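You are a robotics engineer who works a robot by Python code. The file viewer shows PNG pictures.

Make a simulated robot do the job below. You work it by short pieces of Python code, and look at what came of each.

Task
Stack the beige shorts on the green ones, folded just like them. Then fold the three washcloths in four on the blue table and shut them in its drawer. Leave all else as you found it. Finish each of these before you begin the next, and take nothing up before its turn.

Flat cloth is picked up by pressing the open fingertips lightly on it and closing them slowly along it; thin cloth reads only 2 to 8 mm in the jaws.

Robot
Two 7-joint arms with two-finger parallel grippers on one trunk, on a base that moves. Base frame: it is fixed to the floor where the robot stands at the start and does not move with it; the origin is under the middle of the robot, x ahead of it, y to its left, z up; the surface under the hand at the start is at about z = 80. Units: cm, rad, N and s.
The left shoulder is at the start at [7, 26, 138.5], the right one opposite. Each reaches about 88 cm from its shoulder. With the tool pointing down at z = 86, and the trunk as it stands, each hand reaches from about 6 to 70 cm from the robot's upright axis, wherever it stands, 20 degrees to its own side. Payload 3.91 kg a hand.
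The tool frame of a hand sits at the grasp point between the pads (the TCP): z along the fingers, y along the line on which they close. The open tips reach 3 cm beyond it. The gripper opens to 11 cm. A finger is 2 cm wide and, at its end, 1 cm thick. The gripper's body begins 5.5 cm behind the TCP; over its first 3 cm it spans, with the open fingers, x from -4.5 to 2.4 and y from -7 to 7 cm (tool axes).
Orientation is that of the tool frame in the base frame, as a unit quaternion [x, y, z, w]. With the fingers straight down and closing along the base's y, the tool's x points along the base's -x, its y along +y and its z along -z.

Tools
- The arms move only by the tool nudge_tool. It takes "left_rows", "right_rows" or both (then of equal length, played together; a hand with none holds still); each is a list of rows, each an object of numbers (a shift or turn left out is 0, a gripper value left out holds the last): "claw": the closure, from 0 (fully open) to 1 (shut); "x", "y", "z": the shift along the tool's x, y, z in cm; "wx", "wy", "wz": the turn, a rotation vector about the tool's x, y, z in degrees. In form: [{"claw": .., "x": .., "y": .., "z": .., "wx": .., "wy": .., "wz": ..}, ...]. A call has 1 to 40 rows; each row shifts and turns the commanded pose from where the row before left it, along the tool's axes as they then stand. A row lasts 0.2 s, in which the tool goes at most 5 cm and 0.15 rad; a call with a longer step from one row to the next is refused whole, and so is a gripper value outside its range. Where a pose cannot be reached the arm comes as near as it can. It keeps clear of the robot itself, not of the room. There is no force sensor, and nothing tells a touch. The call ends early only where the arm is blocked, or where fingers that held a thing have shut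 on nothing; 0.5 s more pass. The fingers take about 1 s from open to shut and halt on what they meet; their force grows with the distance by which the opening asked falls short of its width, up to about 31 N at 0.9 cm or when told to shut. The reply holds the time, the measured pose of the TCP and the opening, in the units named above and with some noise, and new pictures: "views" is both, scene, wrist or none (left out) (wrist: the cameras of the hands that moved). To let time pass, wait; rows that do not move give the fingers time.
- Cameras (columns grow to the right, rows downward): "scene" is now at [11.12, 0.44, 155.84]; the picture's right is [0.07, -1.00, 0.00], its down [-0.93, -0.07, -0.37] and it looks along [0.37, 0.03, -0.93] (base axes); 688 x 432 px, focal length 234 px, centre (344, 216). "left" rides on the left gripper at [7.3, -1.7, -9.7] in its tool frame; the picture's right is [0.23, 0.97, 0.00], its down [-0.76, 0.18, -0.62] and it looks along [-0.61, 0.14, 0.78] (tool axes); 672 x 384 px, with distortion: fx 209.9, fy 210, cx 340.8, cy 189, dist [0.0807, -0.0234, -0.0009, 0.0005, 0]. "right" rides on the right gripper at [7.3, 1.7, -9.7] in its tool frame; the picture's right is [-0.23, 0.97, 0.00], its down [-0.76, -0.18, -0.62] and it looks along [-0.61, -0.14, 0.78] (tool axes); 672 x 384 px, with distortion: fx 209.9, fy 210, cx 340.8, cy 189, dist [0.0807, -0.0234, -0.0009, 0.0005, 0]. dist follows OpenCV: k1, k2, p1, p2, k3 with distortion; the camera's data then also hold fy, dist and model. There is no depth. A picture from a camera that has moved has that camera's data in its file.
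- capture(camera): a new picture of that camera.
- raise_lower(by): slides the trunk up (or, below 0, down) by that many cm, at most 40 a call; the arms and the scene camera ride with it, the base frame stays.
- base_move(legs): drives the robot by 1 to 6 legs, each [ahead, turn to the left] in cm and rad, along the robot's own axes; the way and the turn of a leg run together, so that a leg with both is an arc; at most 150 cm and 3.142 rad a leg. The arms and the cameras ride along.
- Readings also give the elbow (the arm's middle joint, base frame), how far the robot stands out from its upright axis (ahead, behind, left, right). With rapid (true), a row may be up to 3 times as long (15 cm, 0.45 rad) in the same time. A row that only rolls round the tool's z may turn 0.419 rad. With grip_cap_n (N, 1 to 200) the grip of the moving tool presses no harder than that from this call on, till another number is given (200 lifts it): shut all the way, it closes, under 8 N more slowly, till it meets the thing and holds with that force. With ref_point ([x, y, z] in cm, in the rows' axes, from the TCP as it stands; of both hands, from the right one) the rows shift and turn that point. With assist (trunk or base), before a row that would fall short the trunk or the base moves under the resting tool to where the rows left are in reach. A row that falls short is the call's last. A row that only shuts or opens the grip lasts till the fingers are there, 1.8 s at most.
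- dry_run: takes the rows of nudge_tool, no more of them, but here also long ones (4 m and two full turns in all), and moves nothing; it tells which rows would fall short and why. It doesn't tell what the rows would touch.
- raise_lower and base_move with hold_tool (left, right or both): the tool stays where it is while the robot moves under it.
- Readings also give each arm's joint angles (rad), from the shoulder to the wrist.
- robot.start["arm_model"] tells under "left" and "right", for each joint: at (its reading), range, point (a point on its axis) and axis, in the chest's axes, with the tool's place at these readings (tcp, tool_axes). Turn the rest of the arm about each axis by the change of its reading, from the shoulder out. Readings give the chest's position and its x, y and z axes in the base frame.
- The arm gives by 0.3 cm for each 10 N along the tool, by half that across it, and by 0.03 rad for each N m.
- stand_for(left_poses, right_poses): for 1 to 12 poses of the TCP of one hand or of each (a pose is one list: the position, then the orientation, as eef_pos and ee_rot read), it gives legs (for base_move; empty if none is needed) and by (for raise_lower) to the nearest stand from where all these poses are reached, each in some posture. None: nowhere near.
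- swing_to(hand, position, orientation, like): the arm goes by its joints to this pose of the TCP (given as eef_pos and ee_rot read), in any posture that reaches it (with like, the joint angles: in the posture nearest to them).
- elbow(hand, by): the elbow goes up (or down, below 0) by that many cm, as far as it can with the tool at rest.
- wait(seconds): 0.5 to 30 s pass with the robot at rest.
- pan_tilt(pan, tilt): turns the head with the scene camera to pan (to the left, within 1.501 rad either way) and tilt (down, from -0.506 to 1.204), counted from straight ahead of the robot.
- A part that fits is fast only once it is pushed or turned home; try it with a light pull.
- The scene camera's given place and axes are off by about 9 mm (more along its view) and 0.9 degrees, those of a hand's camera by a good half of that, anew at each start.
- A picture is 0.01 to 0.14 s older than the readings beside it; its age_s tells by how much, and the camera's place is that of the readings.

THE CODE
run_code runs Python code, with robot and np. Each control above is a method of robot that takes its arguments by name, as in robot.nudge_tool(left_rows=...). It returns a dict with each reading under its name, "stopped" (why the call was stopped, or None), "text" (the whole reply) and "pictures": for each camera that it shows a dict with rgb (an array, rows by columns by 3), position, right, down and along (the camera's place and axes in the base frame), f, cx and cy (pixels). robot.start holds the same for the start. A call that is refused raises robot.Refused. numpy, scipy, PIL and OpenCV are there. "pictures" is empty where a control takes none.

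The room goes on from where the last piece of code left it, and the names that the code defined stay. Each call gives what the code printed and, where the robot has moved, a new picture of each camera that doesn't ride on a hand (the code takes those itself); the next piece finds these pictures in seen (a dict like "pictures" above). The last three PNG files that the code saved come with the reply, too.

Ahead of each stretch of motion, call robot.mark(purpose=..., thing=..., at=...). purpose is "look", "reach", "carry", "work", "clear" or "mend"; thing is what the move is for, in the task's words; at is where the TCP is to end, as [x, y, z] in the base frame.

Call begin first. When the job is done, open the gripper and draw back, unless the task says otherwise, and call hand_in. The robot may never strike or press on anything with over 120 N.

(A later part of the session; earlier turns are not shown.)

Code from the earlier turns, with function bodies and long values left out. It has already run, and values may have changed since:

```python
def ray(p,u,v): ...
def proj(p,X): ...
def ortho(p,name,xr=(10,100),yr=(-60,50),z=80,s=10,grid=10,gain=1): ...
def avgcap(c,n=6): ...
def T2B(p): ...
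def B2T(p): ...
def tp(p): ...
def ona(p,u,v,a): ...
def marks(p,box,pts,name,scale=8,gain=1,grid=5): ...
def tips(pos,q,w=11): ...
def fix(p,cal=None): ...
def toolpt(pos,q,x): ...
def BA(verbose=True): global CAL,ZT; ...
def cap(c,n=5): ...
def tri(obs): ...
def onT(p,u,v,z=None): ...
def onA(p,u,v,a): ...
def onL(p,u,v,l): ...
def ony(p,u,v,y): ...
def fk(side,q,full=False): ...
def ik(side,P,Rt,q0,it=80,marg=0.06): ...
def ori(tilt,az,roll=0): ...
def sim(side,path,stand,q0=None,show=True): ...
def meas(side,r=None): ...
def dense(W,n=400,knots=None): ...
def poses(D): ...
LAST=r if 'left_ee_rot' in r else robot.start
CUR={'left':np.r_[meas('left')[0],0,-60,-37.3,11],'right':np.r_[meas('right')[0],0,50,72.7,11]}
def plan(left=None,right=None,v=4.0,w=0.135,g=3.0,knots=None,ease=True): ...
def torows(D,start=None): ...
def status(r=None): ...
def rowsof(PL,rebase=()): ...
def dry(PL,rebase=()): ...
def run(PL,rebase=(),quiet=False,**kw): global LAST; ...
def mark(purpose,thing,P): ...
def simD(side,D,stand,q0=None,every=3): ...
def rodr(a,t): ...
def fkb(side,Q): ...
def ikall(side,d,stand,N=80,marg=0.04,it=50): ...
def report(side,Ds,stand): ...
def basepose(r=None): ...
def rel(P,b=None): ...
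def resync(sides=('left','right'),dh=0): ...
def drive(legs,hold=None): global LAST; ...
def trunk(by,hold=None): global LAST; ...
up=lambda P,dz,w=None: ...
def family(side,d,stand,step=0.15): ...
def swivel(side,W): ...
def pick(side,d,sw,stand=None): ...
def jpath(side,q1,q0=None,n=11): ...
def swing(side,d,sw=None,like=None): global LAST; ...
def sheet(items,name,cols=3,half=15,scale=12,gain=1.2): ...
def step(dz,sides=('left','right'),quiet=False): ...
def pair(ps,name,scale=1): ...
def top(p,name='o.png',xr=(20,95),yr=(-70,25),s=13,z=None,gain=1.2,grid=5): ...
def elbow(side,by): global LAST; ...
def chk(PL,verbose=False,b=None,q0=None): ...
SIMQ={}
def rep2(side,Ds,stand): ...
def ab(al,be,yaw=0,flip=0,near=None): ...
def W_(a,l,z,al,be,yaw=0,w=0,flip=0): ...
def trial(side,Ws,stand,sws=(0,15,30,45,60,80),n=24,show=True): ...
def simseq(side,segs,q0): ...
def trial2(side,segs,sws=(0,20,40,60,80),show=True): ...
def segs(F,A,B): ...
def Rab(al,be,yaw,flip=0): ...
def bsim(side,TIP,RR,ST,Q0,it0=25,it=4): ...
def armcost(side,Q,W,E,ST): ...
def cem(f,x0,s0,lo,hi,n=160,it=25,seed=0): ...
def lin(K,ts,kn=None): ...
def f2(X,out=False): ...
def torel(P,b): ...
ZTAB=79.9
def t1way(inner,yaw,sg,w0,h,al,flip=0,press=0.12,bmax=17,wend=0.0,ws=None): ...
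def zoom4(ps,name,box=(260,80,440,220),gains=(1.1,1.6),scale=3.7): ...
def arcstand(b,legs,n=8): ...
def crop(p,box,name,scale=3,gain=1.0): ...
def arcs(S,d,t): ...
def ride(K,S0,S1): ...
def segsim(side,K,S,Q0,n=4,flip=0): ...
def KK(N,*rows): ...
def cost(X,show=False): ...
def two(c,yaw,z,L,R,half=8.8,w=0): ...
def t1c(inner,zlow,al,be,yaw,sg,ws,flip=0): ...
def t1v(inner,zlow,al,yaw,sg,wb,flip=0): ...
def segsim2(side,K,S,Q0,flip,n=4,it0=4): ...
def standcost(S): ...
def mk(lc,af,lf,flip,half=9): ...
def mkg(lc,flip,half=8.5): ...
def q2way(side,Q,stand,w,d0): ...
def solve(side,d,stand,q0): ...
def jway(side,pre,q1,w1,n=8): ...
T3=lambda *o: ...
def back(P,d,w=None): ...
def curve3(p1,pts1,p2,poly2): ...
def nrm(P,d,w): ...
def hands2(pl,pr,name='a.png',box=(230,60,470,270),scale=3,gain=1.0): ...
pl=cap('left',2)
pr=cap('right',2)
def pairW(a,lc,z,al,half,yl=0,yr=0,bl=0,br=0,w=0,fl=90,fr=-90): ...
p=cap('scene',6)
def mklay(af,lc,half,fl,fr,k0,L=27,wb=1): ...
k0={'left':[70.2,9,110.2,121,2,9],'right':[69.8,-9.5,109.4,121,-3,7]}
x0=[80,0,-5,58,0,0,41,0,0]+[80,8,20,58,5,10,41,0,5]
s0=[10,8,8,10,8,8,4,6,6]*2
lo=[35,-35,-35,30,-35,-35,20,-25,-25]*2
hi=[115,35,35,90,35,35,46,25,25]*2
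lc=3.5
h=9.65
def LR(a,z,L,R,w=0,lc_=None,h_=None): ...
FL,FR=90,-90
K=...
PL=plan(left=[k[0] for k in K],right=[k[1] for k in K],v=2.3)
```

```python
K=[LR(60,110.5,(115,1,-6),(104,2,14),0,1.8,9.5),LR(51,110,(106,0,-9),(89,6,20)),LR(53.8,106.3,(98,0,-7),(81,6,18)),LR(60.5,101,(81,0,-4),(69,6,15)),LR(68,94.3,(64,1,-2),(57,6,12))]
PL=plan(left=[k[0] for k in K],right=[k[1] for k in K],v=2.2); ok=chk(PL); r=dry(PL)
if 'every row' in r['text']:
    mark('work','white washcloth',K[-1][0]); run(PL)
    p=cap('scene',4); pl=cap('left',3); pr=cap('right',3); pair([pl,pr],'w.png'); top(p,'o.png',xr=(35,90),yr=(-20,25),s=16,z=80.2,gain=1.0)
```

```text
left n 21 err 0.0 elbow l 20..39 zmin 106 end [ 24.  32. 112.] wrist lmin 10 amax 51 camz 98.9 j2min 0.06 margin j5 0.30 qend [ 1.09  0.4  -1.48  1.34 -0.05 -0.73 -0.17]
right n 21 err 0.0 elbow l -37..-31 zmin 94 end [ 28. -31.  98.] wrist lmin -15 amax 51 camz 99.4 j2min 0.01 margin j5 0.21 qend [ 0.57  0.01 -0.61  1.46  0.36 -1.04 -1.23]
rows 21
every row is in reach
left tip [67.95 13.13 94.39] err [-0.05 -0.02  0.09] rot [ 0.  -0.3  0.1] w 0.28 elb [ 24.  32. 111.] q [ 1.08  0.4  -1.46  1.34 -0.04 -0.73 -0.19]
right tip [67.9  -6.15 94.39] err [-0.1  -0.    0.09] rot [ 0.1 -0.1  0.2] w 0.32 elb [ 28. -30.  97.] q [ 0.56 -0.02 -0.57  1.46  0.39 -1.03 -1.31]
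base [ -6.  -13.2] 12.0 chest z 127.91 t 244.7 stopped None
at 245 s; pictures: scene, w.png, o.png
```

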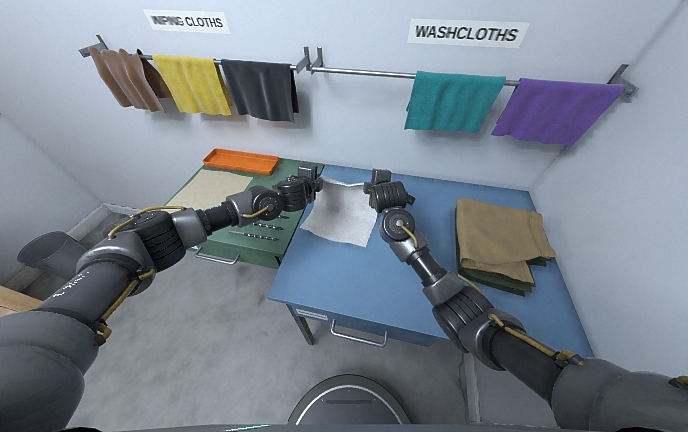

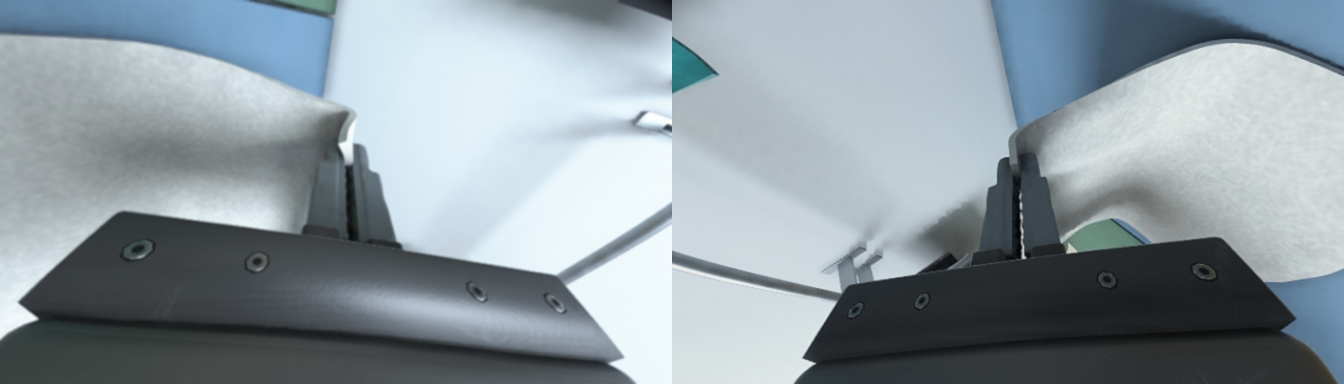

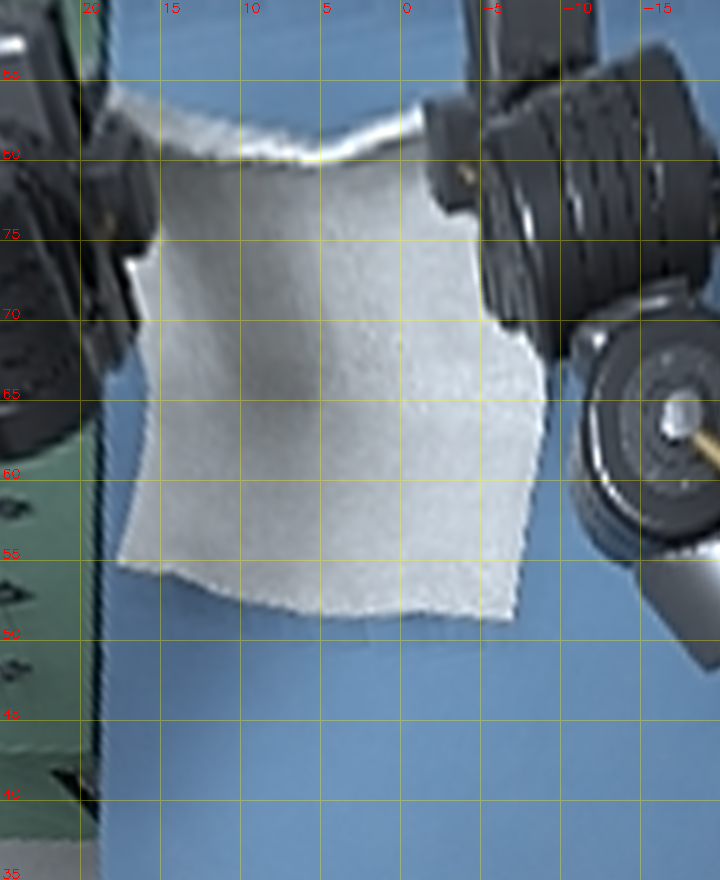

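```python
p=cap('scene',10); marks(p,(290,170,390,260),[],'a.png',scale=11,gain=1.15)
print(B2T(fix(p)['position']).round(1))
pr=cap('right',4); marks(pr,(320,0,672,330),[],'b.png',scale=3,gain=1.2,grid=10)
```

```text
[  7.9  -9.9 147.5]
at 245 s; pictures: a.png, b.png
```

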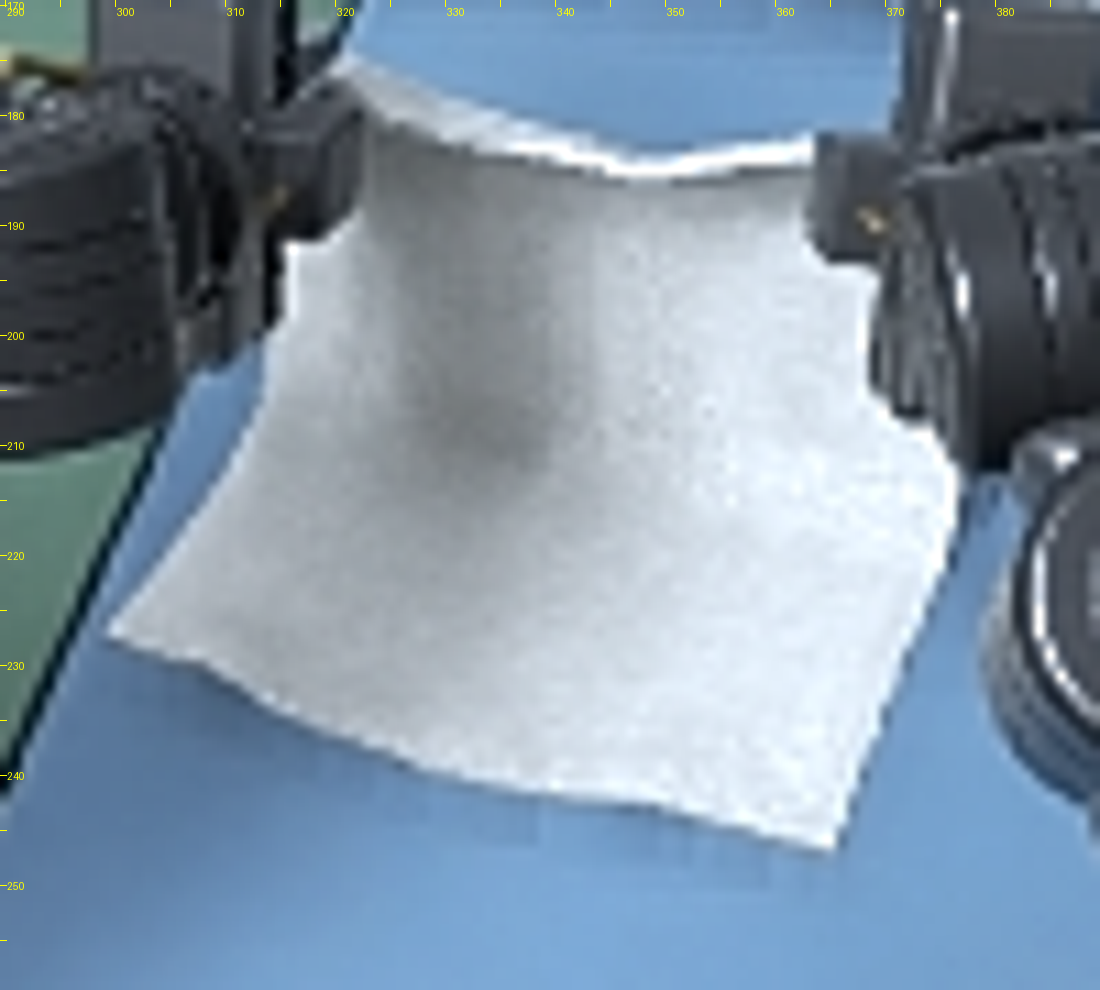

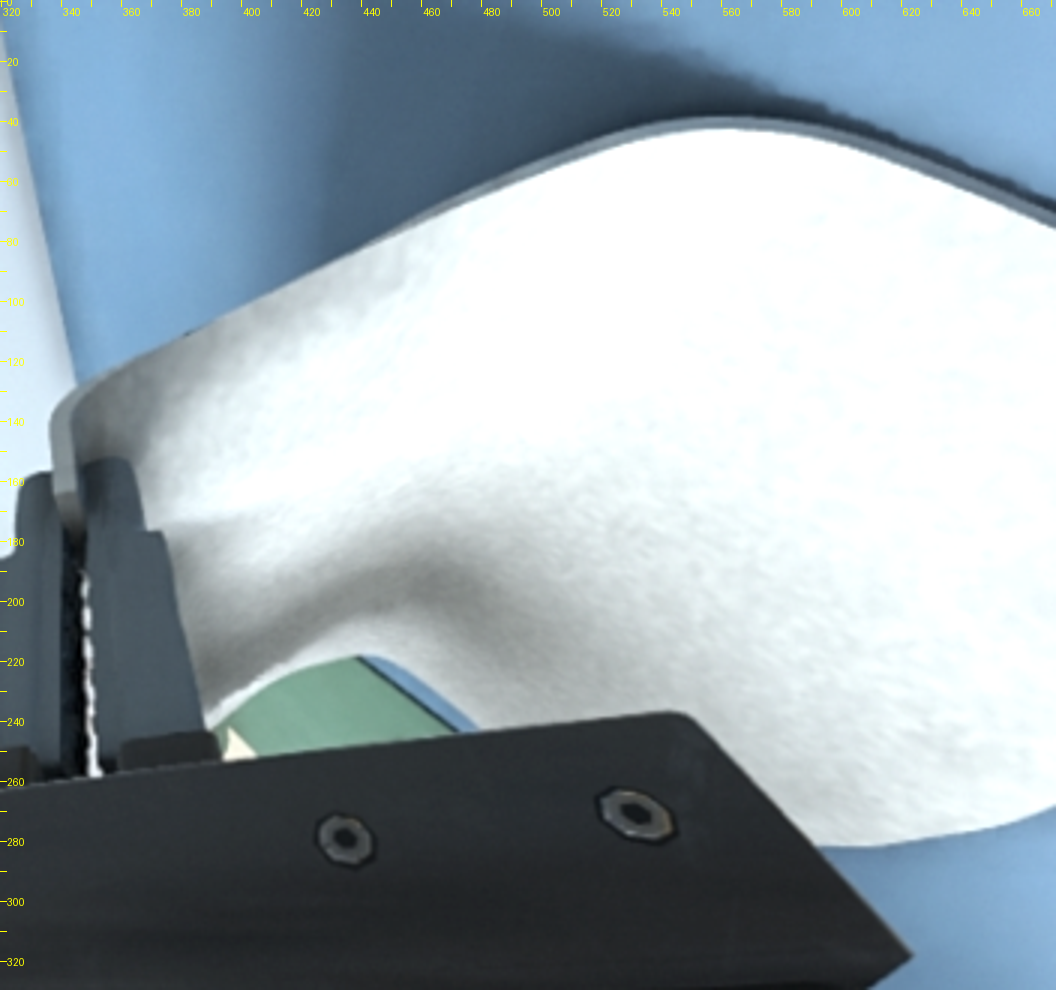

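```python
Lw=[W_(66.5,13.5,91.5,55,0,-3,0,90),W_(61.5,14.2,87.8,46,0,-4,0,90),W_(57.0,14.7,84.0,42,0,-5,0,90)]
Rw=[W_(65.6,-5.9,91.5,51,4,8,0,-90),W_(59.7,-5.4,87.8,45,3,2,0,-90),W_(54.7,-5.0,84.0,42,2,-3,0,-90)]
PL=plan(left=Lw,right=Rw,v=1.8); ok=chk(PL); r=dry(PL)
if 'every row' in r['text']:
    mark('work','white washcloth',W_(55.8,14.8,81.7,41,0,-5,0,90)); run(PL)
    p=cap('scene',4); pl=cap('left',3); pr=cap('right',3); pair([pl,pr],'w.png'); top(p,'o.png',xr=(35,90),yr=(-20,25),s=16,z=80.2,gain=1.0)
```

```text
left n 11 err 0.0 elbow l 32..35 zmin 109 end [ 21.  35. 109.] wrist lmin 14 amax 49 camz 93.0 j2min 0.39 margin j2 0.80 qend [ 0.97  0.5  -1.34  1.48 -0.57 -0.75  0.05]
right n 11 err 0.0 elbow l -30..-29 zmin 97 end [ 28. -29.  98.] wrist lmin -14 amax 50 camz 92.7 j2min -0.02 margin j5 0.32 qend [ 0.62 -0.   -1.23  1.4   1.15 -1.41 -1.25]
  !! right arm may change posture
rows 11
every row is in reach
left tip [56.96 14.74 84.06] err [-0.04  0.04  0.06] rot [-0.1  0.1 -0.2] w 0.28 elb [ 21.  35. 109.] q [ 0.97  0.5  -1.35  1.48 -0.56 -0.75  0.05]
right tip [54.62 -5.03 84.1 ] err [-0.08 -0.03  0.1 ] rot [-0.1 -0.4 -0.2] w 0.32 elb [ 28. -30.  98.] q [ 0.63  0.01 -1.25  1.4   1.14 -1.42 -1.22]
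base [ -6.  -13.2] 12.0 chest z 128.03 t 247.6 stopped None
at 248 s; pictures: scene, w.png, o.png
```

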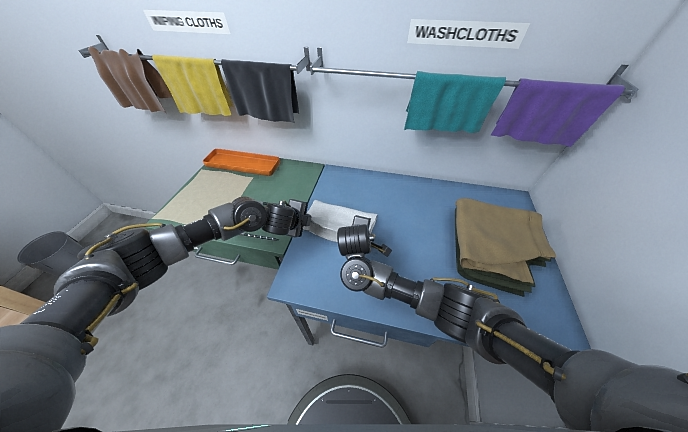

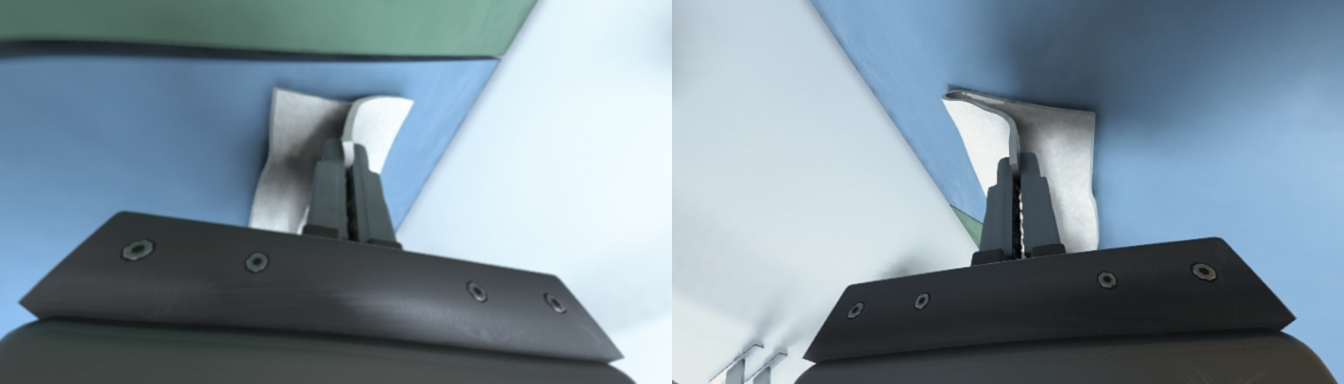

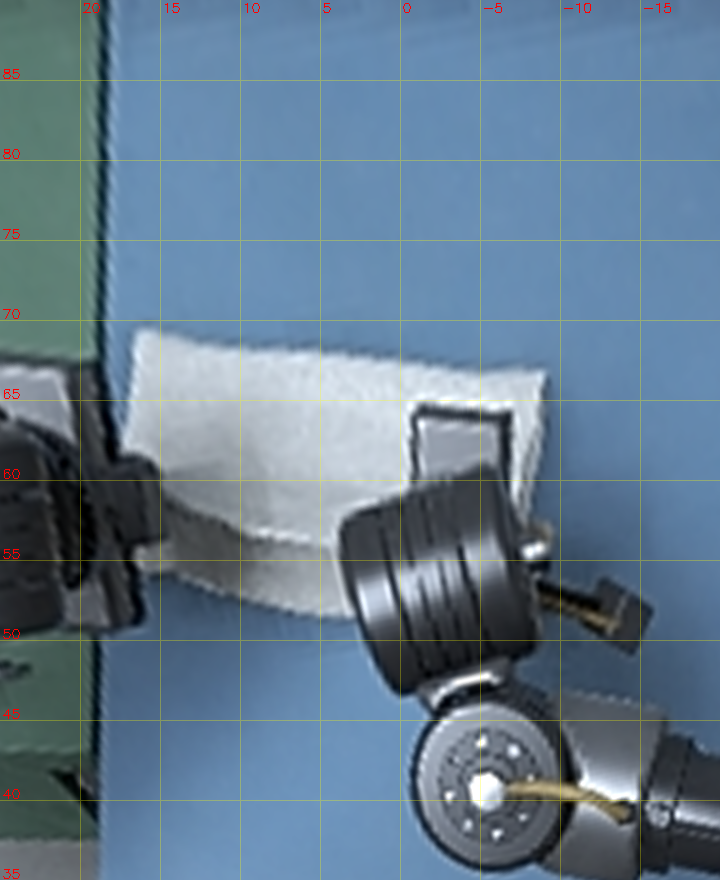

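```python
hands2(pl,pr,box=(240,60,450,250),scale=3.4)
print('L',[onT(pl,273,87.5,z).round(1) for z in (80.3,81.3)],'fold',onT(pl,414,100,80.6).round(1))
print('R',[onT(pr,423.5,111,z).round(1) for z in (80.3,81.3)],'fold',onT(pr,271,95,80.6).round(1))
def intool(p,u,v,side):
    """where a pixel's ray meets the jaw plane, in tool axes from the fingertip centre"""
    q=tp(fix(p)); d=ray(q,u,v); tip,R=meas(side); y=R[:,1]; t=((tip-q['position'])@y)/(d@y); return R.T@(q['position']+t*d-tip)
print(intool(pl,348,143,'left').round(1),intool(pr,343,176,'right').round(1))
```

```text
L [array([54.4, 17.6, 80.3]), array([53.9, 18. , 81.3])] fold [69.8 15.3 80.6]
R [array([51. , -7.1, 80.3]), array([50.4, -7.6, 81.3])] fold [66.9 -8.8 80.6]
[ 1.2  0.  -0.7] [ 1.1 -0.  -2.7]
at 248 s; pictures: a.png
```

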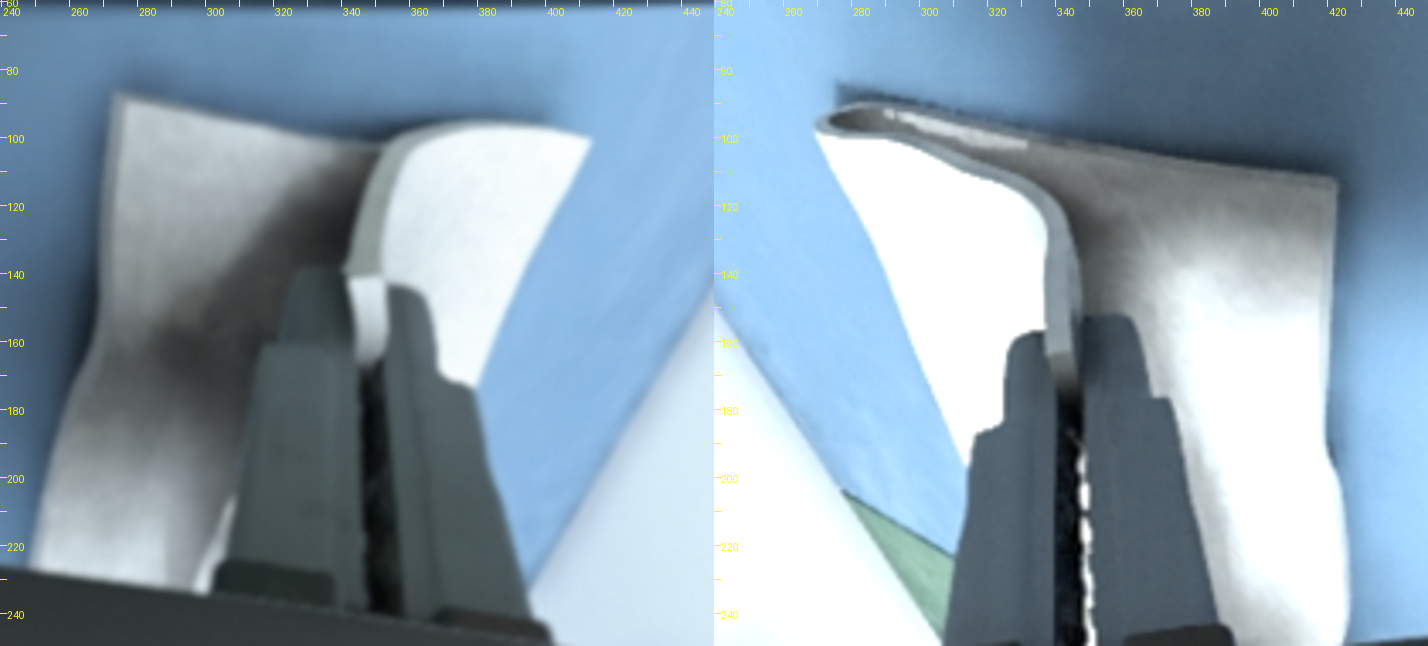

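```python
EL=W_(56.6,14.8,81.55,41,0,-6,0,90); ER=W_(53.8,-5.0,81.55,42,2,-4,0,-90)
def away(P,d,dz,w,dal=0):
    P=np.array(P,float); z=ori(*P[3:6])[:,2]; u=z[:2]/np.linalg.norm(z[:2]); P[:2]-=d*u; P[2]+=dz; P[6]=w; P[3]+=dal; return P
PL=plan(left=[EL],right=[ER],v=1.2); chk(PL); run(PL)
OL,OR=nrm(EL,1.0,2.3),nrm(ER,1.0,2.3)
mark('clear','white washcloth',away(OL,7,9,3))
run(plan(left=[OL],right=[OR],g=1.0,ease=False),quiet=True)
PL=plan(left=[away(OL,2.8,0.7,2.3),away(OL,5.5,3.5,2.6),away(OL,8,10,4)],right=[away(OR,2.8,0.7,2.3),away(OR,5.5,3.5,2.6,3),away(OR,8,10,4,10)+np.array([0,-7,0,0,8,0,0])],v=2.2); chk(PL); run(PL)
p=cap('scene',4); pl=cap('left',3); pr=cap('right',3); pair([pl,pr],'w.png'); top(p,'o.png',xr=(35,90),yr=(-20,25),s=16,z=80.6,gain=1.0)
```

```text
left n 4 err 0.0 elbow l 35..35 zmin 108 end [ 20.  35. 108.] wrist lmin 16 amax 42 camz 90.8 j2min 0.49 margin j2 0.89 qend [ 0.95  0.49 -1.38  1.43 -0.51 -0.71  0.  ]
right n 4 err 0.0 elbow l -30..-29 zmin 97 end [ 26. -29.  97.] wrist lmin -7 amax 40 camz 90.3 j2min -0.01 margin j5 0.35 qend [ 0.57 -0.01 -1.21  1.35  1.09 -1.35 -1.18]
left tip [56.6  14.79 81.64] err [-0.   -0.01  0.09] rot [-0.  -0.1 -0.2] w 0.28 elb [ 20.  35. 108.] q [ 0.95  0.49 -1.37  1.44 -0.51 -0.71 -0.  ]
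right tip [53.71 -5.07 81.61] err [-0.09 -0.07  0.06] rot [-0.1 -0.2  0.2] w 0.32 elb [ 27. -29.  97.] q [ 0.57 -0.01 -1.23  1.36  1.1  -1.35 -1.18]
base [ -6.  -13.2] 12.0 chest z 128.03 t 248.9 stopped None
left n 9 err 0.0 elbow l 34..40 zmin 109 end [ 19.  40. 113.] wrist lmin 16 amax 43 camz 91.4 j2min 0.48 margin j5 0.45 qend [ 1.04  0.65 -1.24  1.91 -1.02 -0.87  0.47]
right n 9 err 0.0 elbow l -32..-29 zmin 97 end [ 43. -32. 119.] wrist lmin -21 amax 40 camz 91.0 j2min -0.01 margin j3 0.06 qend [ 1.4   0.13 -2.51  2.08  1.27 -1.84 -0.2 ]
  !! right arm may change posture
left tip [49.35 15.58 92.29] err [-0.05  0.02  0.08] rot [-0.  -0.3 -0.2] w 4.1 elb [ 19.  40. 113.] q [ 1.05  0.65 -1.26  1.91 -1.   -0.87  0.47]
right tip [ 46.43 -11.88  92.26] err [-0.12 -0.06  0.04] rot [0.1 0.1 0. ] w 4.0 elb [ 40. -42. 111.] q [ 1.09  0.4  -1.91  2.12  0.4  -1.77  0.03]
base [ -6.  -13.2] 12.0 chest z 128.04 t 253.2 stopped None
at 253 s; pictures: scene, w.png, o.png
```

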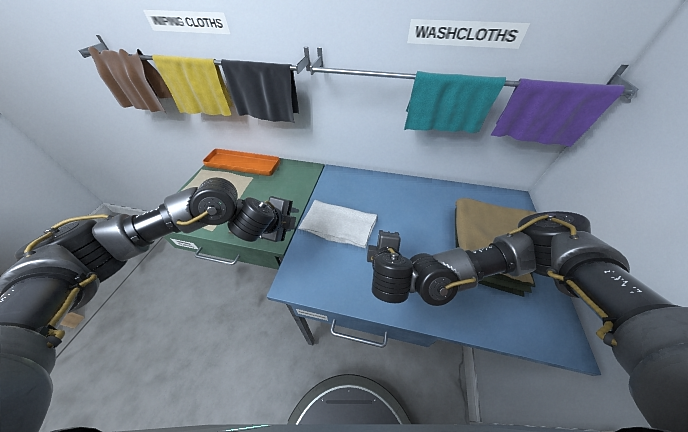

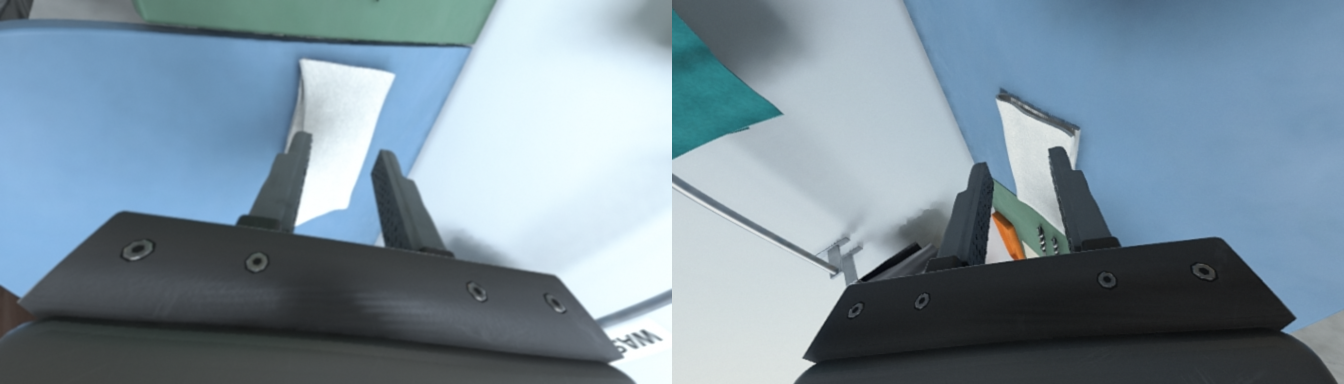

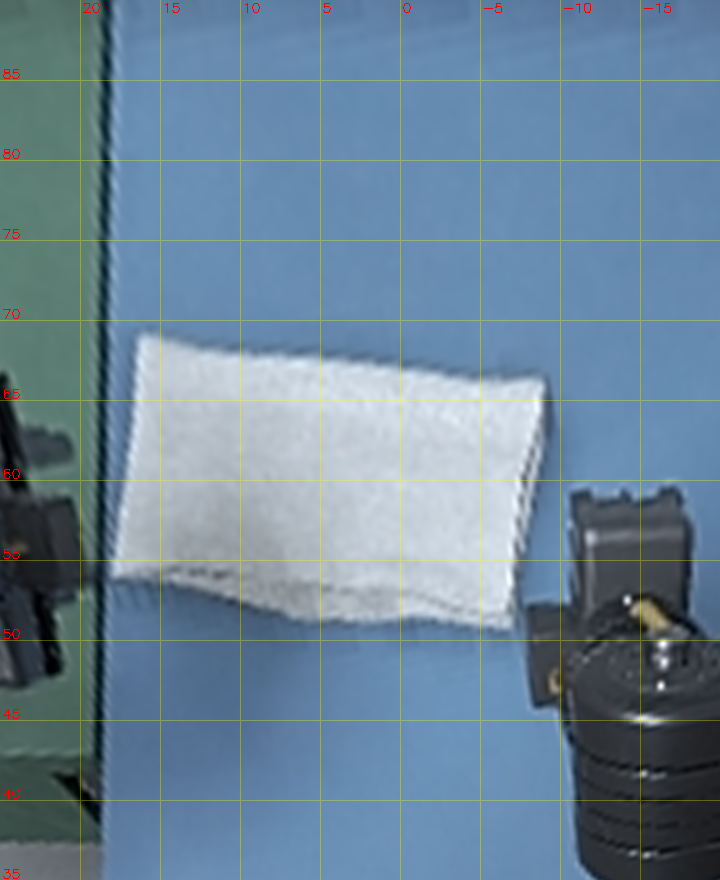

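```python
def fold2way(eR,eL,al0,al1,d=2.5,h=0.6,be1=-38,w0=4.6):
    """eR,eL: middles (a,l) of the right and left edges"""
    eR=np.array(eR,float); eL=np.array(eL,float); u=eL-eR; Ln=np.linalg.norm(u); u/=Ln; yaw=-np.degrees(np.arctan2(u[0],u[1]))
    T=t1way(eR+d*u,yaw,1,w0,h,al0,press=0.1,bmax=15)
    c=(eR+eL)/2; r=Ln/2-d; arc=[]
    for s,z,f in ((-0.88,3.6,0.1),(-0.45,7.3,0.3),(0.1,8.2,0.55),(0.62,5.6,0.8),(0.9,3.3,0.95)):
        q=c+s*r*u; arc.append(W_(q[0],q[1],ZTAB+z+0.5,al0+(al1-al0)*f,15+(be1-15)*f,yaw))
    q=c+(r+0.0)*u; E=W_(q[0],q[1],ZTAB+2.3,al1,be1,yaw)
    return T,arc,E,yaw
T,arc,E,yaw=fold2way((58.7,-8.0),(61.5,17.0),30,22); print(yaw,np.round(T[0],1),np.round(E,1))
Lw=[W_(54,4,89.5,36,2,yaw,4.4,40),up(T[0],4),up(T[0],0.5)]
Rw=[W_(47,-22,96,65,0,4,5,-90),W_(51,-29,102,88,0,3,6,-90),W_(54,-31,104,100,0,3,6,-90)]
PL=plan(left=Lw,right=Rw,v=3.5,w=0.145); ok=chk(PL,3); r=dry(PL)
q0={s:SIMQ[s].copy() for s in SIMQ}
c0=CUR['left'].copy(); CUR['left']=up(T[0],0.5); P2=plan(left=T+arc+[E],g=0.55); CUR['left']=c0; chk(P2,3,q0=q0)
```

```text
-6.3904953146469765 [58.7 -7.8 80.6 30.7  5.6 13.9  4.6] [ 61.2  14.5  82.2  43.1 -63.1 -64.4   0. ]
left n 14 err 0.0 elbow l 11..40 zmin 108 end [ 27.  11. 108.] wrist lmin -9 amax 48 camz 88.6 j2min -0.16 margin j2 0.24 qend [ 0.96 -0.16 -1.2   0.89 -0.73 -1.01  1.52]
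   [49. 16. 92. 41. -6. 90.  4.] [ 1.05  0.65 -1.26  1.91 -1.01 -0.87  0.47] [ 19.  40. 113.]
   [51. 11. 91. 39. -6. 71.  4.] [ 1.04  0.51 -1.21  1.81 -1.12 -0.91  0.86] [ 22.  36. 111.]
   [53.  6. 90. 37. -4. 49.  4.] [ 1.01  0.31 -1.15  1.63 -1.19 -0.98  1.24] [ 25.  29. 109.]
   [56. -1. 88. 34. -0. 30.  4.] [ 0.98  0.08 -1.09  1.34 -1.14 -1.08  1.49] [ 27.  21. 108.]
   [59. -8. 84. 31.  6. 14.  5.] [ 0.97 -0.16 -1.11  0.96 -0.85 -1.1   1.56] [ 28.  12. 108.]
right n 14 err 5.3 elbow l -56..-42 zmin 104 end [ 37. -56. 117.] wrist lmin -33 amax 37 camz 99.0 j2min 0.40 margin j5 0.06 qend [ 1.19  0.8  -1.67  2.27 -1.41 -1.95  1.53]
   [ 47. -12.  92.  52.   6. -87.   4.] [ 1.09  0.4  -1.91  2.11  0.4  -1.77  0.03] [ 40. -42. 111.]
   [ 47. -16.  93.  56.   5. -89.   4.] [ 1.22  0.46 -2.06  2.21  0.28 -1.78  0.25] [ 41. -44. 115.]
   [ 47. -21.  95.  62.   4. -90.   5.] [ 1.39  0.48 -2.27  2.3   0.05 -1.84  0.63] [ 43. -45. 120.]
   [ 48. -25.  98.  73.   4. -90.   5.] [ 1.4   0.57 -2.24  2.35 -0.4  -1.95  1.01] [ 42. -48. 121.]
   [ 51. -29. 102.  88.   3. -90.   6.] [ 0.89  0.77 -1.33  2.35 -1.41 -1.95  1.28] [ 34. -56. 110.]
  !! near the side wall
  !! right arm may change posture
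rows 14
right hand would fall short: row 11, 12, 13, 14 (row 11: joint 6 at its end (1 is at the shoulder); short by 1.7 cm and 0.07 rad; another posture of the arm reaches the last pose; with assist the robot looks for a place from which the rows are in reach)
left n 17 err 0.0 elbow l 10..25 zmin 108 end [ 30.  22. 114.] wrist lmin -10 amax 54 camz 87.7 j2min -0.20 margin j2 0.20 qend [ 1.21  0.11 -1.82  0.26 -0.66  0.81  1.85]
   [59. -8. 81. 31.  6. 14.  5.] [ 0.96 -0.16 -1.2   0.89 -0.73 -1.01  1.52] [ 27.  11. 108.]
   [59. -7. 81. 31. 10. 19.  3.] [ 0.96 -0.17 -1.24  0.86 -0.71 -1.03  1.5 ] [ 27.  11. 108.]
   [59. -6. 81. 33. 18. 28.  2.] [ 0.98 -0.2  -1.28  0.83 -0.71 -1.08  1.49] [ 28.  10. 108.]
   [59. -6. 81. 33. 18. 28.  0.] [ 0.98 -0.18 -1.27  0.84 -0.72 -1.08  1.49] [ 28.  11. 108.]
   [ 60.   2.  88.  28. -16. -11.   0.] [ 0.96  0.04 -0.8   1.09 -1.14 -0.95  1.59] [ 27.  20. 108.]
   [ 61.  11.  86.  36. -53. -53.   0.] [ 1.01  0.17 -0.6   0.67 -1.17 -0.43  1.29] [ 27.  25. 110.]
at 253 s; pictures: scene
```

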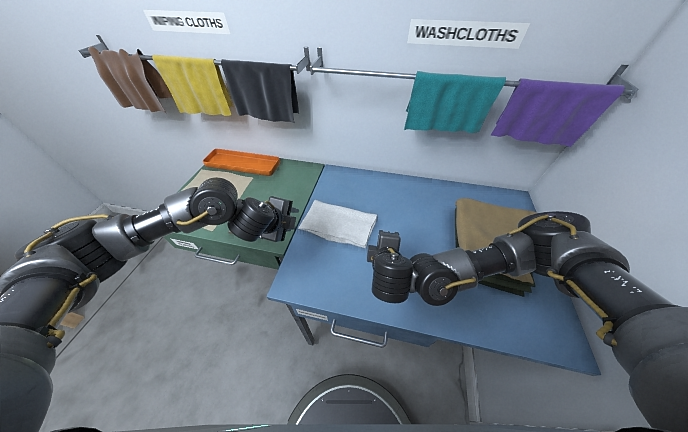

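```python
b=basepose(); family('right',CUR['right'],b)
for d in [W_(50,-12,96,75,0,10,5,-90),W_(54,-14,100,95,0,12,5,-90)]: family('right',d,b)
for legs in ([[5,np.radians(-14)]],[[7,np.radians(-16)]]):
    S1=arcstand(b,legs)[-1]; print(S1.round(1))
    D=[T[0],T[-1]]+arc+[E]; rep2('left',D,S1)
```

```text
right [ 47. -12.  92.  52.   6. -87.]
  sw -24 [ 0.07 -0.36 -0.6   2.07  1.43 -0.82 -2.61] elb [  8. -21.  94.]
  sw  30 [ 0.4   0.14 -0.66  2.08 -1.32 -1.85  0.51] elb [ 24. -37.  94.]
  sw  45 [ 0.54  0.3  -0.95  2.1  -0.89 -1.8   0.41] elb [ 28. -41.  97.]
  sw  60 [ 0.73  0.41 -1.3   2.11 -0.41 -1.77  0.27] elb [ 33. -44. 102.]
  sw  75 [ 0.98  0.43 -1.71  2.12  0.13 -1.76  0.11] elb [ 38. -44. 108.]
  sw  92 [ 1.21  0.34 -2.11  2.11  0.68 -1.78 -0.05] elb [ 41. -40. 114.]
  sw 109 [ 1.38  0.16 -2.47  2.08  1.21 -1.83 -0.19] elb [ 43. -33. 119.]
right [ 50. -12.  96.  75.  10. -90.]
  sw -30 [-0.15 -0.36 -0.36  2.06  0.51 -0.54 -2.16] elb [  1. -24.  93.]
  sw -15 [-0.06 -0.17 -0.57  2.06  0.77 -0.57 -2.08] elb [  5. -29.  91.]
  sw   0 [ 0.07 -0.01 -0.79  2.04  1.03 -0.61 -2.01] elb [ 10. -34.  90.]
  sw  15 [ 0.22  0.11 -1.03  2.02  1.29 -0.67 -1.95] elb [ 16. -37.  91.]
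  sw  24 [ 0.31  0.16 -1.17  2.01  1.43 -0.71 -1.92] elb [ 19. -38.  92.]
  sw  75 [ 0.85  0.33 -1.37  2.02 -1.41 -1.97  1.22] elb [ 36. -40. 104.]
  sw  91 [ 1.07  0.36 -1.7   2.04 -1.01 -1.9   1.13] elb [ 40. -41. 110.]
  sw 106 [ 1.29  0.31 -2.06  2.06 -0.53 -1.86  0.99] elb [ 42. -39. 116.]
  sw 120 [ 1.46  0.2  -2.38  2.07 -0.05 -1.85  0.84] elb [ 44. -35. 122.]
right [ 54. -14. 100.  95.  12. -90.]
  sw -29 [-0.12 -0.36 -0.08  1.96  0.01 -0.19 -1.94] elb [  2. -24.  93.]
  sw -15 [-0.08 -0.16 -0.31  1.95  0.29 -0.2  -1.85] elb [  5. -30.  91.]
  sw  -0 [-0.    0.01 -0.54  1.94  0.56 -0.23 -1.76] elb [  9. -35.  90.]
  sw  15 [ 0.12  0.17 -0.8   1.93  0.84 -0.28 -1.67] elb [ 14. -40.  91.]
  sw  30 [ 0.28  0.28 -1.07  1.91  1.1  -0.35 -1.59] elb [ 19. -42.  93.]
  sw  45 [ 0.46  0.35 -1.36  1.88  1.36 -0.44 -1.52] elb [ 25. -43.  96.]
[ -1.  -12.7  -1.9 128. ]
  left [59. -8. 81. 31.] m0.30 sw59 [ 0.8   0.15 -1.03  1.38 -1.16 -1.28  2.  ] elb [ 35.  15. 103.] sw range (np.float64(16.0), np.float64(107.0))
  left [59. -6. 81. 33.] m0.30 sw39 [ 0.58  0.15 -0.95  1.5  -0.14 -1.55  0.89] elb [29. 16. 97.] sw range (np.float64(25.0), np.float64(113.0))
  left [59. -4. 84. 31.] m0.29 sw28 [ 0.5   0.14 -0.81  1.62  0.19 -1.59  0.47] elb [27. 15. 96.] sw range (np.float64(24.0), np.float64(108.0))
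  left [60. -0. 88. 28.] m0.35 sw108 [ 1.38  0.42 -1.76  1.68 -1.08 -0.63  2.65] elb [ 42.  25. 121.] sw range (np.float64(5.0), np.float64(114.0))
  left [60.  6. 89. 29.] m0.58 sw106 [ 1.37  0.69 -1.74  1.72 -0.81 -0.4   2.42] elb [ 38.  34. 121.] sw range (np.float64(-4.0), np.float64(108.0))
  left [61. 11. 86. 36.] m0.81 sw103 [ 1.19  0.84 -1.59  1.56 -0.65 -0.08  2.17] elb [ 33.  38. 118.] sw range (np.float64(54.0), np.float64(105.0))
  left [61. 14. 84. 41.] m0.84 sw102 [ 1.06  0.86 -1.48  1.38 -0.62  0.15  2.04] elb [ 31.  39. 115.] sw range (np.float64(53.0), np.float64(117.0))
  left [61. 15. 82. 43.] m0.90 sw109 [ 1.12  0.85 -1.66  1.31 -0.47  0.29  2.09] elb [ 32.  39. 116.] sw range (np.float64(54.0), np.float64(114.0))
[  1.  -12.6  -3.9 128. ]
  left [59. -8. 81. 31.] m0.31 sw32 [ 0.47  0.16 -0.82  1.62 -0.19 -1.52  0.92] elb [29. 16. 95.] sw range (np.float64(14.0), np.float64(108.0))
  left [59. -6. 81. 33.] m0.36 sw39 [ 0.55  0.21 -1.03  1.61  0.12 -1.6   0.73] elb [31. 17. 97.] sw range (np.float64(35.0), np.float64(111.0))
  left [59. -4. 84. 31.] m0.36 sw33 [ 0.51  0.21 -0.95  1.71  0.53 -1.64  0.3 ] elb [30. 17. 96.] sw range (np.float64(21.0), np.float64(37.0))
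  left [60. -0. 88. 28.] m0.30 sw18 [ 0.41  0.15 -0.64  1.83  0.86 -1.71 -0.24] elb [27. 15. 95.] sw range (np.float64(3.0), np.float64(109.0))
  left [60.  6. 89. 29.] m0.57 sw102 [ 1.28  0.77 -1.61  1.83 -0.89 -0.48  2.44] elb [ 39.  35. 119.] sw range (np.float64(-4.0), np.float64(115.0))
  left [61. 11. 86. 36.] m0.78 sw100 [ 1.09  0.93 -1.48  1.67 -0.68 -0.15  2.17] elb [ 34.  40. 117.] sw range (np.float64(57.0), np.float64(106.0))
  left [61. 14. 84. 41.] m0.88 sw107 [ 1.1   0.96 -1.61  1.51 -0.5   0.12  2.12] elb [ 33.  41. 117.] sw range (np.float64(54.0), np.float64(107.0))
  left [61. 15. 82. 43.] m0.92 sw104 [ 0.98  0.95 -1.47  1.42 -0.54  0.2   2.03] elb [ 32.  40. 115.] sw range (np.float64(55.0), np.float64(118.0))
at 253 s; pictures: none, as the robot has not moved
```

```python
mark('reach','white washcloth',T[0])
drive([[5,float(np.radians(-14))]])
p=cap('scene',6); top(p,'o.png',xr=(40,80),yr=(-18,22),s=20,z=80.6,gain=1.0)
qP=np.array([0.33,0.25,-1.05,1.8,1.0,-0.35,-1.5])
Rw=jway('right',[],qP,6); print(np.round(Rw[-1]))
Lw=[W_(58.5,-2,89.5,35,5,yaw,4.4,40),up(T[0],4),up(T[0],0.5)]
PL=plan(left=Lw,right=Rw,v=3.5,w=0.145); ok=chk(PL,2); r=dry(PL)
q0={s:SIMQ[s].copy() for s in SIMQ}
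c0=CUR['left'].copy(); CUR['left']=up(T[0],0.5); P2=plan(left=T+arc+[E],g=0.55); CUR['left']=c0; chk(P2,3,q0=q0)
```

```text
left tip [59.52  2.15 92.26] err [0. 0. 0.] rot [-0. -0. -0.] w 4.1 elb [ 35.  33. 113.] q [ 1.05  0.65 -1.26  1.91 -1.   -0.87  0.47]
right tip [ 50.18 -23.88  92.26] err [0. 0. 0.] rot [0. 0. 0.] w 4.0 elb [ 36. -52. 111.] q [ 1.09  0.4  -1.91  2.12  0.39 -1.77  0.03]
base [ -1.  -12.5] -1.4 chest z 128.04 t 255.1 stopped None
[ 60. -25. 100.  95.   1. -90.   6.]
left n 17 err 0.0 elbow l 15..33 zmin 112 end [ 41.  15. 112.] wrist lmin -9 amax 50 camz 88.6 j2min 0.15 margin j5 0.06 qend [ 1.12  0.15 -1.57  1.38 -1.2  -0.94  2.51]
   [ 60.   2.  92.  41. -20.  90.   4.] [ 1.05  0.65 -1.26  1.91 -1.   -0.87  0.46] [ 35.  33. 113.]
   [ 59.   2.  92.  40. -15.  82.   4.] [ 1.05  0.59 -1.24  1.9  -1.15 -0.94  0.79] [ 36.  31. 112.]
   [59.  1. 91. 38. -9. 71.  4.] [ 1.05  0.49 -1.22  1.85 -1.36 -1.01  1.24] [ 38.  27. 112.]
   [59. -1. 90. 37. -3. 60.  4.] [ 1.18  0.41 -1.43  1.8  -1.41 -0.97  1.73] [ 40.  24. 115.]
   [59. -2. 89. 35.  1. 47.  4.] [ 1.25  0.33 -1.55  1.73 -1.41 -0.92  2.12] [ 42.  21. 116.]
   [59. -4. 88. 33.  3. 32.  5.] [ 1.24  0.25 -1.56  1.62 -1.41 -0.9   2.39] [ 42.  18. 116.]
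   [59. -7. 86. 31.  5. 18.  5.] [ 1.19  0.17 -1.52  1.49 -1.39 -0.91  2.6 ] [ 42.  15. 114.]
   [59. -8. 83. 31.  6. 14.  5.] [ 1.14  0.15 -1.54  1.42 -1.29 -0.93  2.58] [ 41.  15. 112.]
   [59. -8. 81. 31.  6. 14.  5.] [ 1.12  0.15 -1.56  1.39 -1.21 -0.93  2.52] [ 41.  15. 112.]
right n 17 err 0.0 elbow l -52..-48 zmin 99 end [ 27. -49.  99.] wrist lmin -29 amax 38 camz 96.7 j2min 0.29 margin j5 0.06 qend [ 0.64  0.34 -1.56  1.75  1.41 -0.53 -1.35]
   [ 50. -24.  92.  52.  -7. -87.   4.] [ 1.09  0.4  -1.9   2.12  0.4  -1.77  0.03] [ 36. -52. 111.]
   [ 50. -21.  92.  51.  -1. -84.   4.] [ 1.05  0.39 -1.86  2.1   0.42 -1.68 -0.05] [ 36. -51. 109.]
   [ 51. -18.  92.  51.   7. -79.   4.] [ 0.97  0.38 -1.76  2.07  0.45 -1.57 -0.18] [ 35. -51. 107.]
   [ 52. -15.  92.  53.  15. -75.   4.] [ 0.92  0.37 -1.69  2.04  0.45 -1.43 -0.25] [ 34. -50. 106.]
   [ 53. -13.  94.  58.  21. -72.   5.] [ 0.94  0.36 -1.71  2.01  0.47 -1.29 -0.26] [ 34. -50. 106.]
   [ 54. -12.  95.  64.  24. -71.   5.] [ 1.03  0.34 -1.87  1.97  0.7  -1.19 -0.33] [ 36. -49. 109.]
   [ 56. -12.  97.  72.  23. -72.   5.] [ 1.07  0.31 -1.99  1.91  1.01 -1.08 -0.51] [ 37. -48. 109.]
   [ 59. -17.  99.  85.  15. -79.   6.] [ 0.99  0.29 -2.    1.8   1.41 -0.88 -0.9 ] [ 35. -48. 107.]
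   [ 60. -24. 100.  94.   4. -88.   6.] [ 0.69  0.34 -1.63  1.76  1.41 -0.59 -1.28] [ 28. -49. 100.]
  !! right arm may change posture
rows 17
left hand would fall short: row 12 (row 12: the arm would meet the other arm; short by 0.4 cm and 0.035 rad; another posture of the arm reaches the last pose; with assist the robot looks for a place from which the rows are in reach)
left n 17 err 0.0 elbow l 12..38 zmin 111 end [ 30.  38. 112.] wrist lmin -10 amax 54 camz 87.7 j2min 0.09 margin j5 0.10 qend [ 0.91  0.82 -1.21  1.25 -0.76  0.19  1.88]
   [59. -8. 81. 31.  6. 14.  5.] [ 1.12  0.15 -1.57  1.38 -1.2  -0.94  2.51] [ 41.  15. 112.]
   [59. -7. 81. 31. 10. 19.  3.] [ 1.12  0.13 -1.58  1.35 -1.22 -0.95  2.51] [ 41.  14. 111.]
   [59. -6. 81. 33. 18. 28.  2.] [ 1.12  0.09 -1.6   1.29 -1.32 -0.99  2.55] [ 41.  12. 112.]
   [59. -6. 81. 33. 18. 28.  0.] [ 1.13  0.1  -1.6   1.31 -1.32 -0.99  2.55] [ 41.  13. 112.]
   [ 60.   2.  88.  28. -16. -11.   0.] [ 1.15  0.51 -1.37  1.68 -1.2  -0.71  2.44] [ 39.  28. 115.]
   [ 61.  11.  86.  36. -53. -53.   0.] [ 0.99  0.81 -1.22  1.52 -0.85 -0.15  2.04] [ 31.  38. 113.]
at 255 s; pictures: scene, o.png
```

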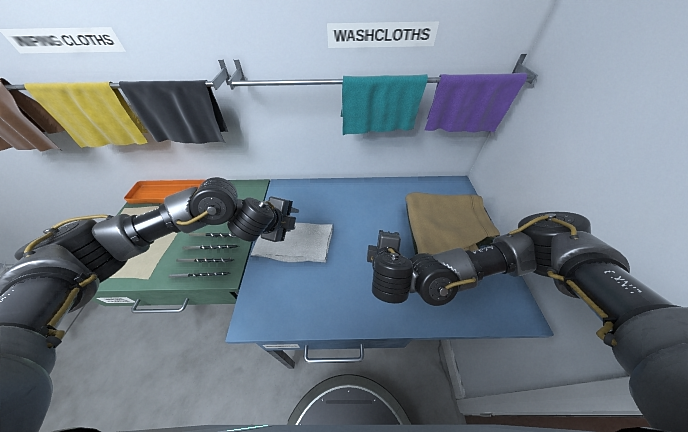

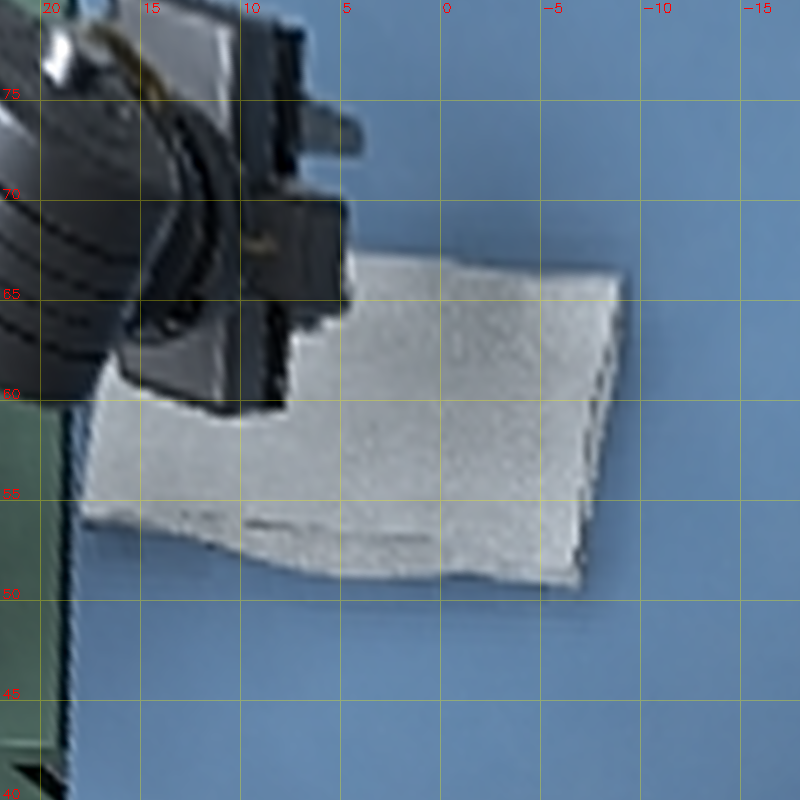

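```python
T,arc,E,yaw=fold2way((58.7,-7.9),(61.5,17.0),33,22)
Rw=[np.array([52,-23.5,94,55,18,-75,4.5]),np.array([55,-23,97.5,70,25,-76,5]),np.array([59,-27,101,92,14,-87,6])]
Lw=[W_(59.3,-1,88,37,-2,yaw-4,4.4,45),up(T[0],3.2),up(T[0],0.5)]
PL=plan(left=Lw,right=Rw,v=3.5,w=0.145); ok=chk(PL,2); r=dry(PL)
```

```text
left n 17 err 0.0 elbow l 15..33 zmin 103 end [ 35.  17. 103.] wrist lmin -9 amax 50 camz 87.9 j2min 0.14 margin j5 0.08 qend [ 0.82  0.18 -1.12  1.44 -1.1  -1.27  2.04]
   [ 60.   2.  92.  41. -20.  90.   4.] [ 1.05  0.65 -1.26  1.91 -1.   -0.87  0.46] [ 35.  33. 113.]
   [ 60.   2.  91.  40. -19.  79.   4.] [ 1.02  0.63 -1.23  1.89 -1.02 -0.88  0.66] [ 35.  32. 112.]
   [ 59.   1.  90.  39. -18.  64.   4.] [ 0.98  0.58 -1.19  1.85 -1.07 -0.92  0.93] [ 35.  31. 111.]
   [ 59.  -0.  89.  38. -15.  51.   4.] [ 0.94  0.52 -1.15  1.8  -1.12 -0.97  1.21] [ 36.  29. 109.]
   [ 59.  -2.  88.  37. -12.  38.   4.] [ 0.9   0.44 -1.1   1.74 -1.19 -1.05  1.48] [ 36.  26. 107.]
   [59. -4. 86. 35. -6. 27.  5.] [ 0.86  0.32 -1.04  1.65 -1.3  -1.16  1.79] [ 36.  22. 105.]
   [59. -6. 85. 34.  1. 17.  5.] [ 0.82  0.19 -0.96  1.53 -1.39 -1.29  2.05] [ 35.  17. 104.]
   [59. -8. 83. 34.  4. 13.  5.] [ 0.81  0.16 -1.03  1.45 -1.23 -1.31  2.08] [ 35.  16. 103.]
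   [59. -8. 81. 34.  4. 13.  5.] [ 0.82  0.18 -1.11  1.44 -1.12 -1.27  2.04] [ 35.  16. 103.]
right n 17 err 0.0 elbow l -60..-52 zmin 99 end [ 22. -57.  99.] wrist lmin -38 amax 38 camz 98.4 j2min 0.40 margin j6 0.28 qend [ 0.51  0.55 -1.27  1.95  0.89 -0.49 -1.14]
   [ 50. -24.  92.  52.  -7. -87.   4.] [ 1.09  0.4  -1.9   2.12  0.4  -1.77  0.03] [ 36. -52. 111.]
   [ 50. -24.  92.  52.  -1. -83.   4.] [ 1.1   0.46 -1.91  2.15  0.4  -1.65  0.01] [ 36. -54. 111.]
   [ 51. -24.  93.  53.   8. -79.   4.] [ 1.07  0.53 -1.86  2.17  0.42 -1.49 -0.07] [ 34. -56. 111.]
   [ 52. -24.  93.  54.  15. -76.   4.] [ 0.78  0.6  -1.46  2.18  0.23 -1.34 -0.25] [ 28. -58. 105.]
   [ 52. -23.  94.  56.  19. -75.   5.] [ 0.71  0.63 -1.28  2.18 -0.06 -1.23 -0.14] [ 27. -59. 104.]
   [ 53. -23.  95.  59.  22. -75.   5.] [ 0.71  0.65 -1.3   2.17  0.08 -1.14 -0.27] [ 26. -60. 104.]
   [ 54. -23.  96.  64.  24. -75.   5.] [ 0.68  0.66 -1.31  2.15  0.25 -1.02 -0.45] [ 25. -60. 104.]
   [ 56. -24.  99.  77.  24. -78.   5.] [ 0.6   0.63 -1.3   2.09  0.56 -0.77 -0.77] [ 24. -59. 102.]
   [ 59. -26. 101.  89.  16. -85.   6.] [ 0.52  0.57 -1.28  1.99  0.84 -0.54 -1.08] [ 22. -57.  99.]
  !! near the side wall
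rows 17
every row is in reach
at 255 s; pictures: scene
```

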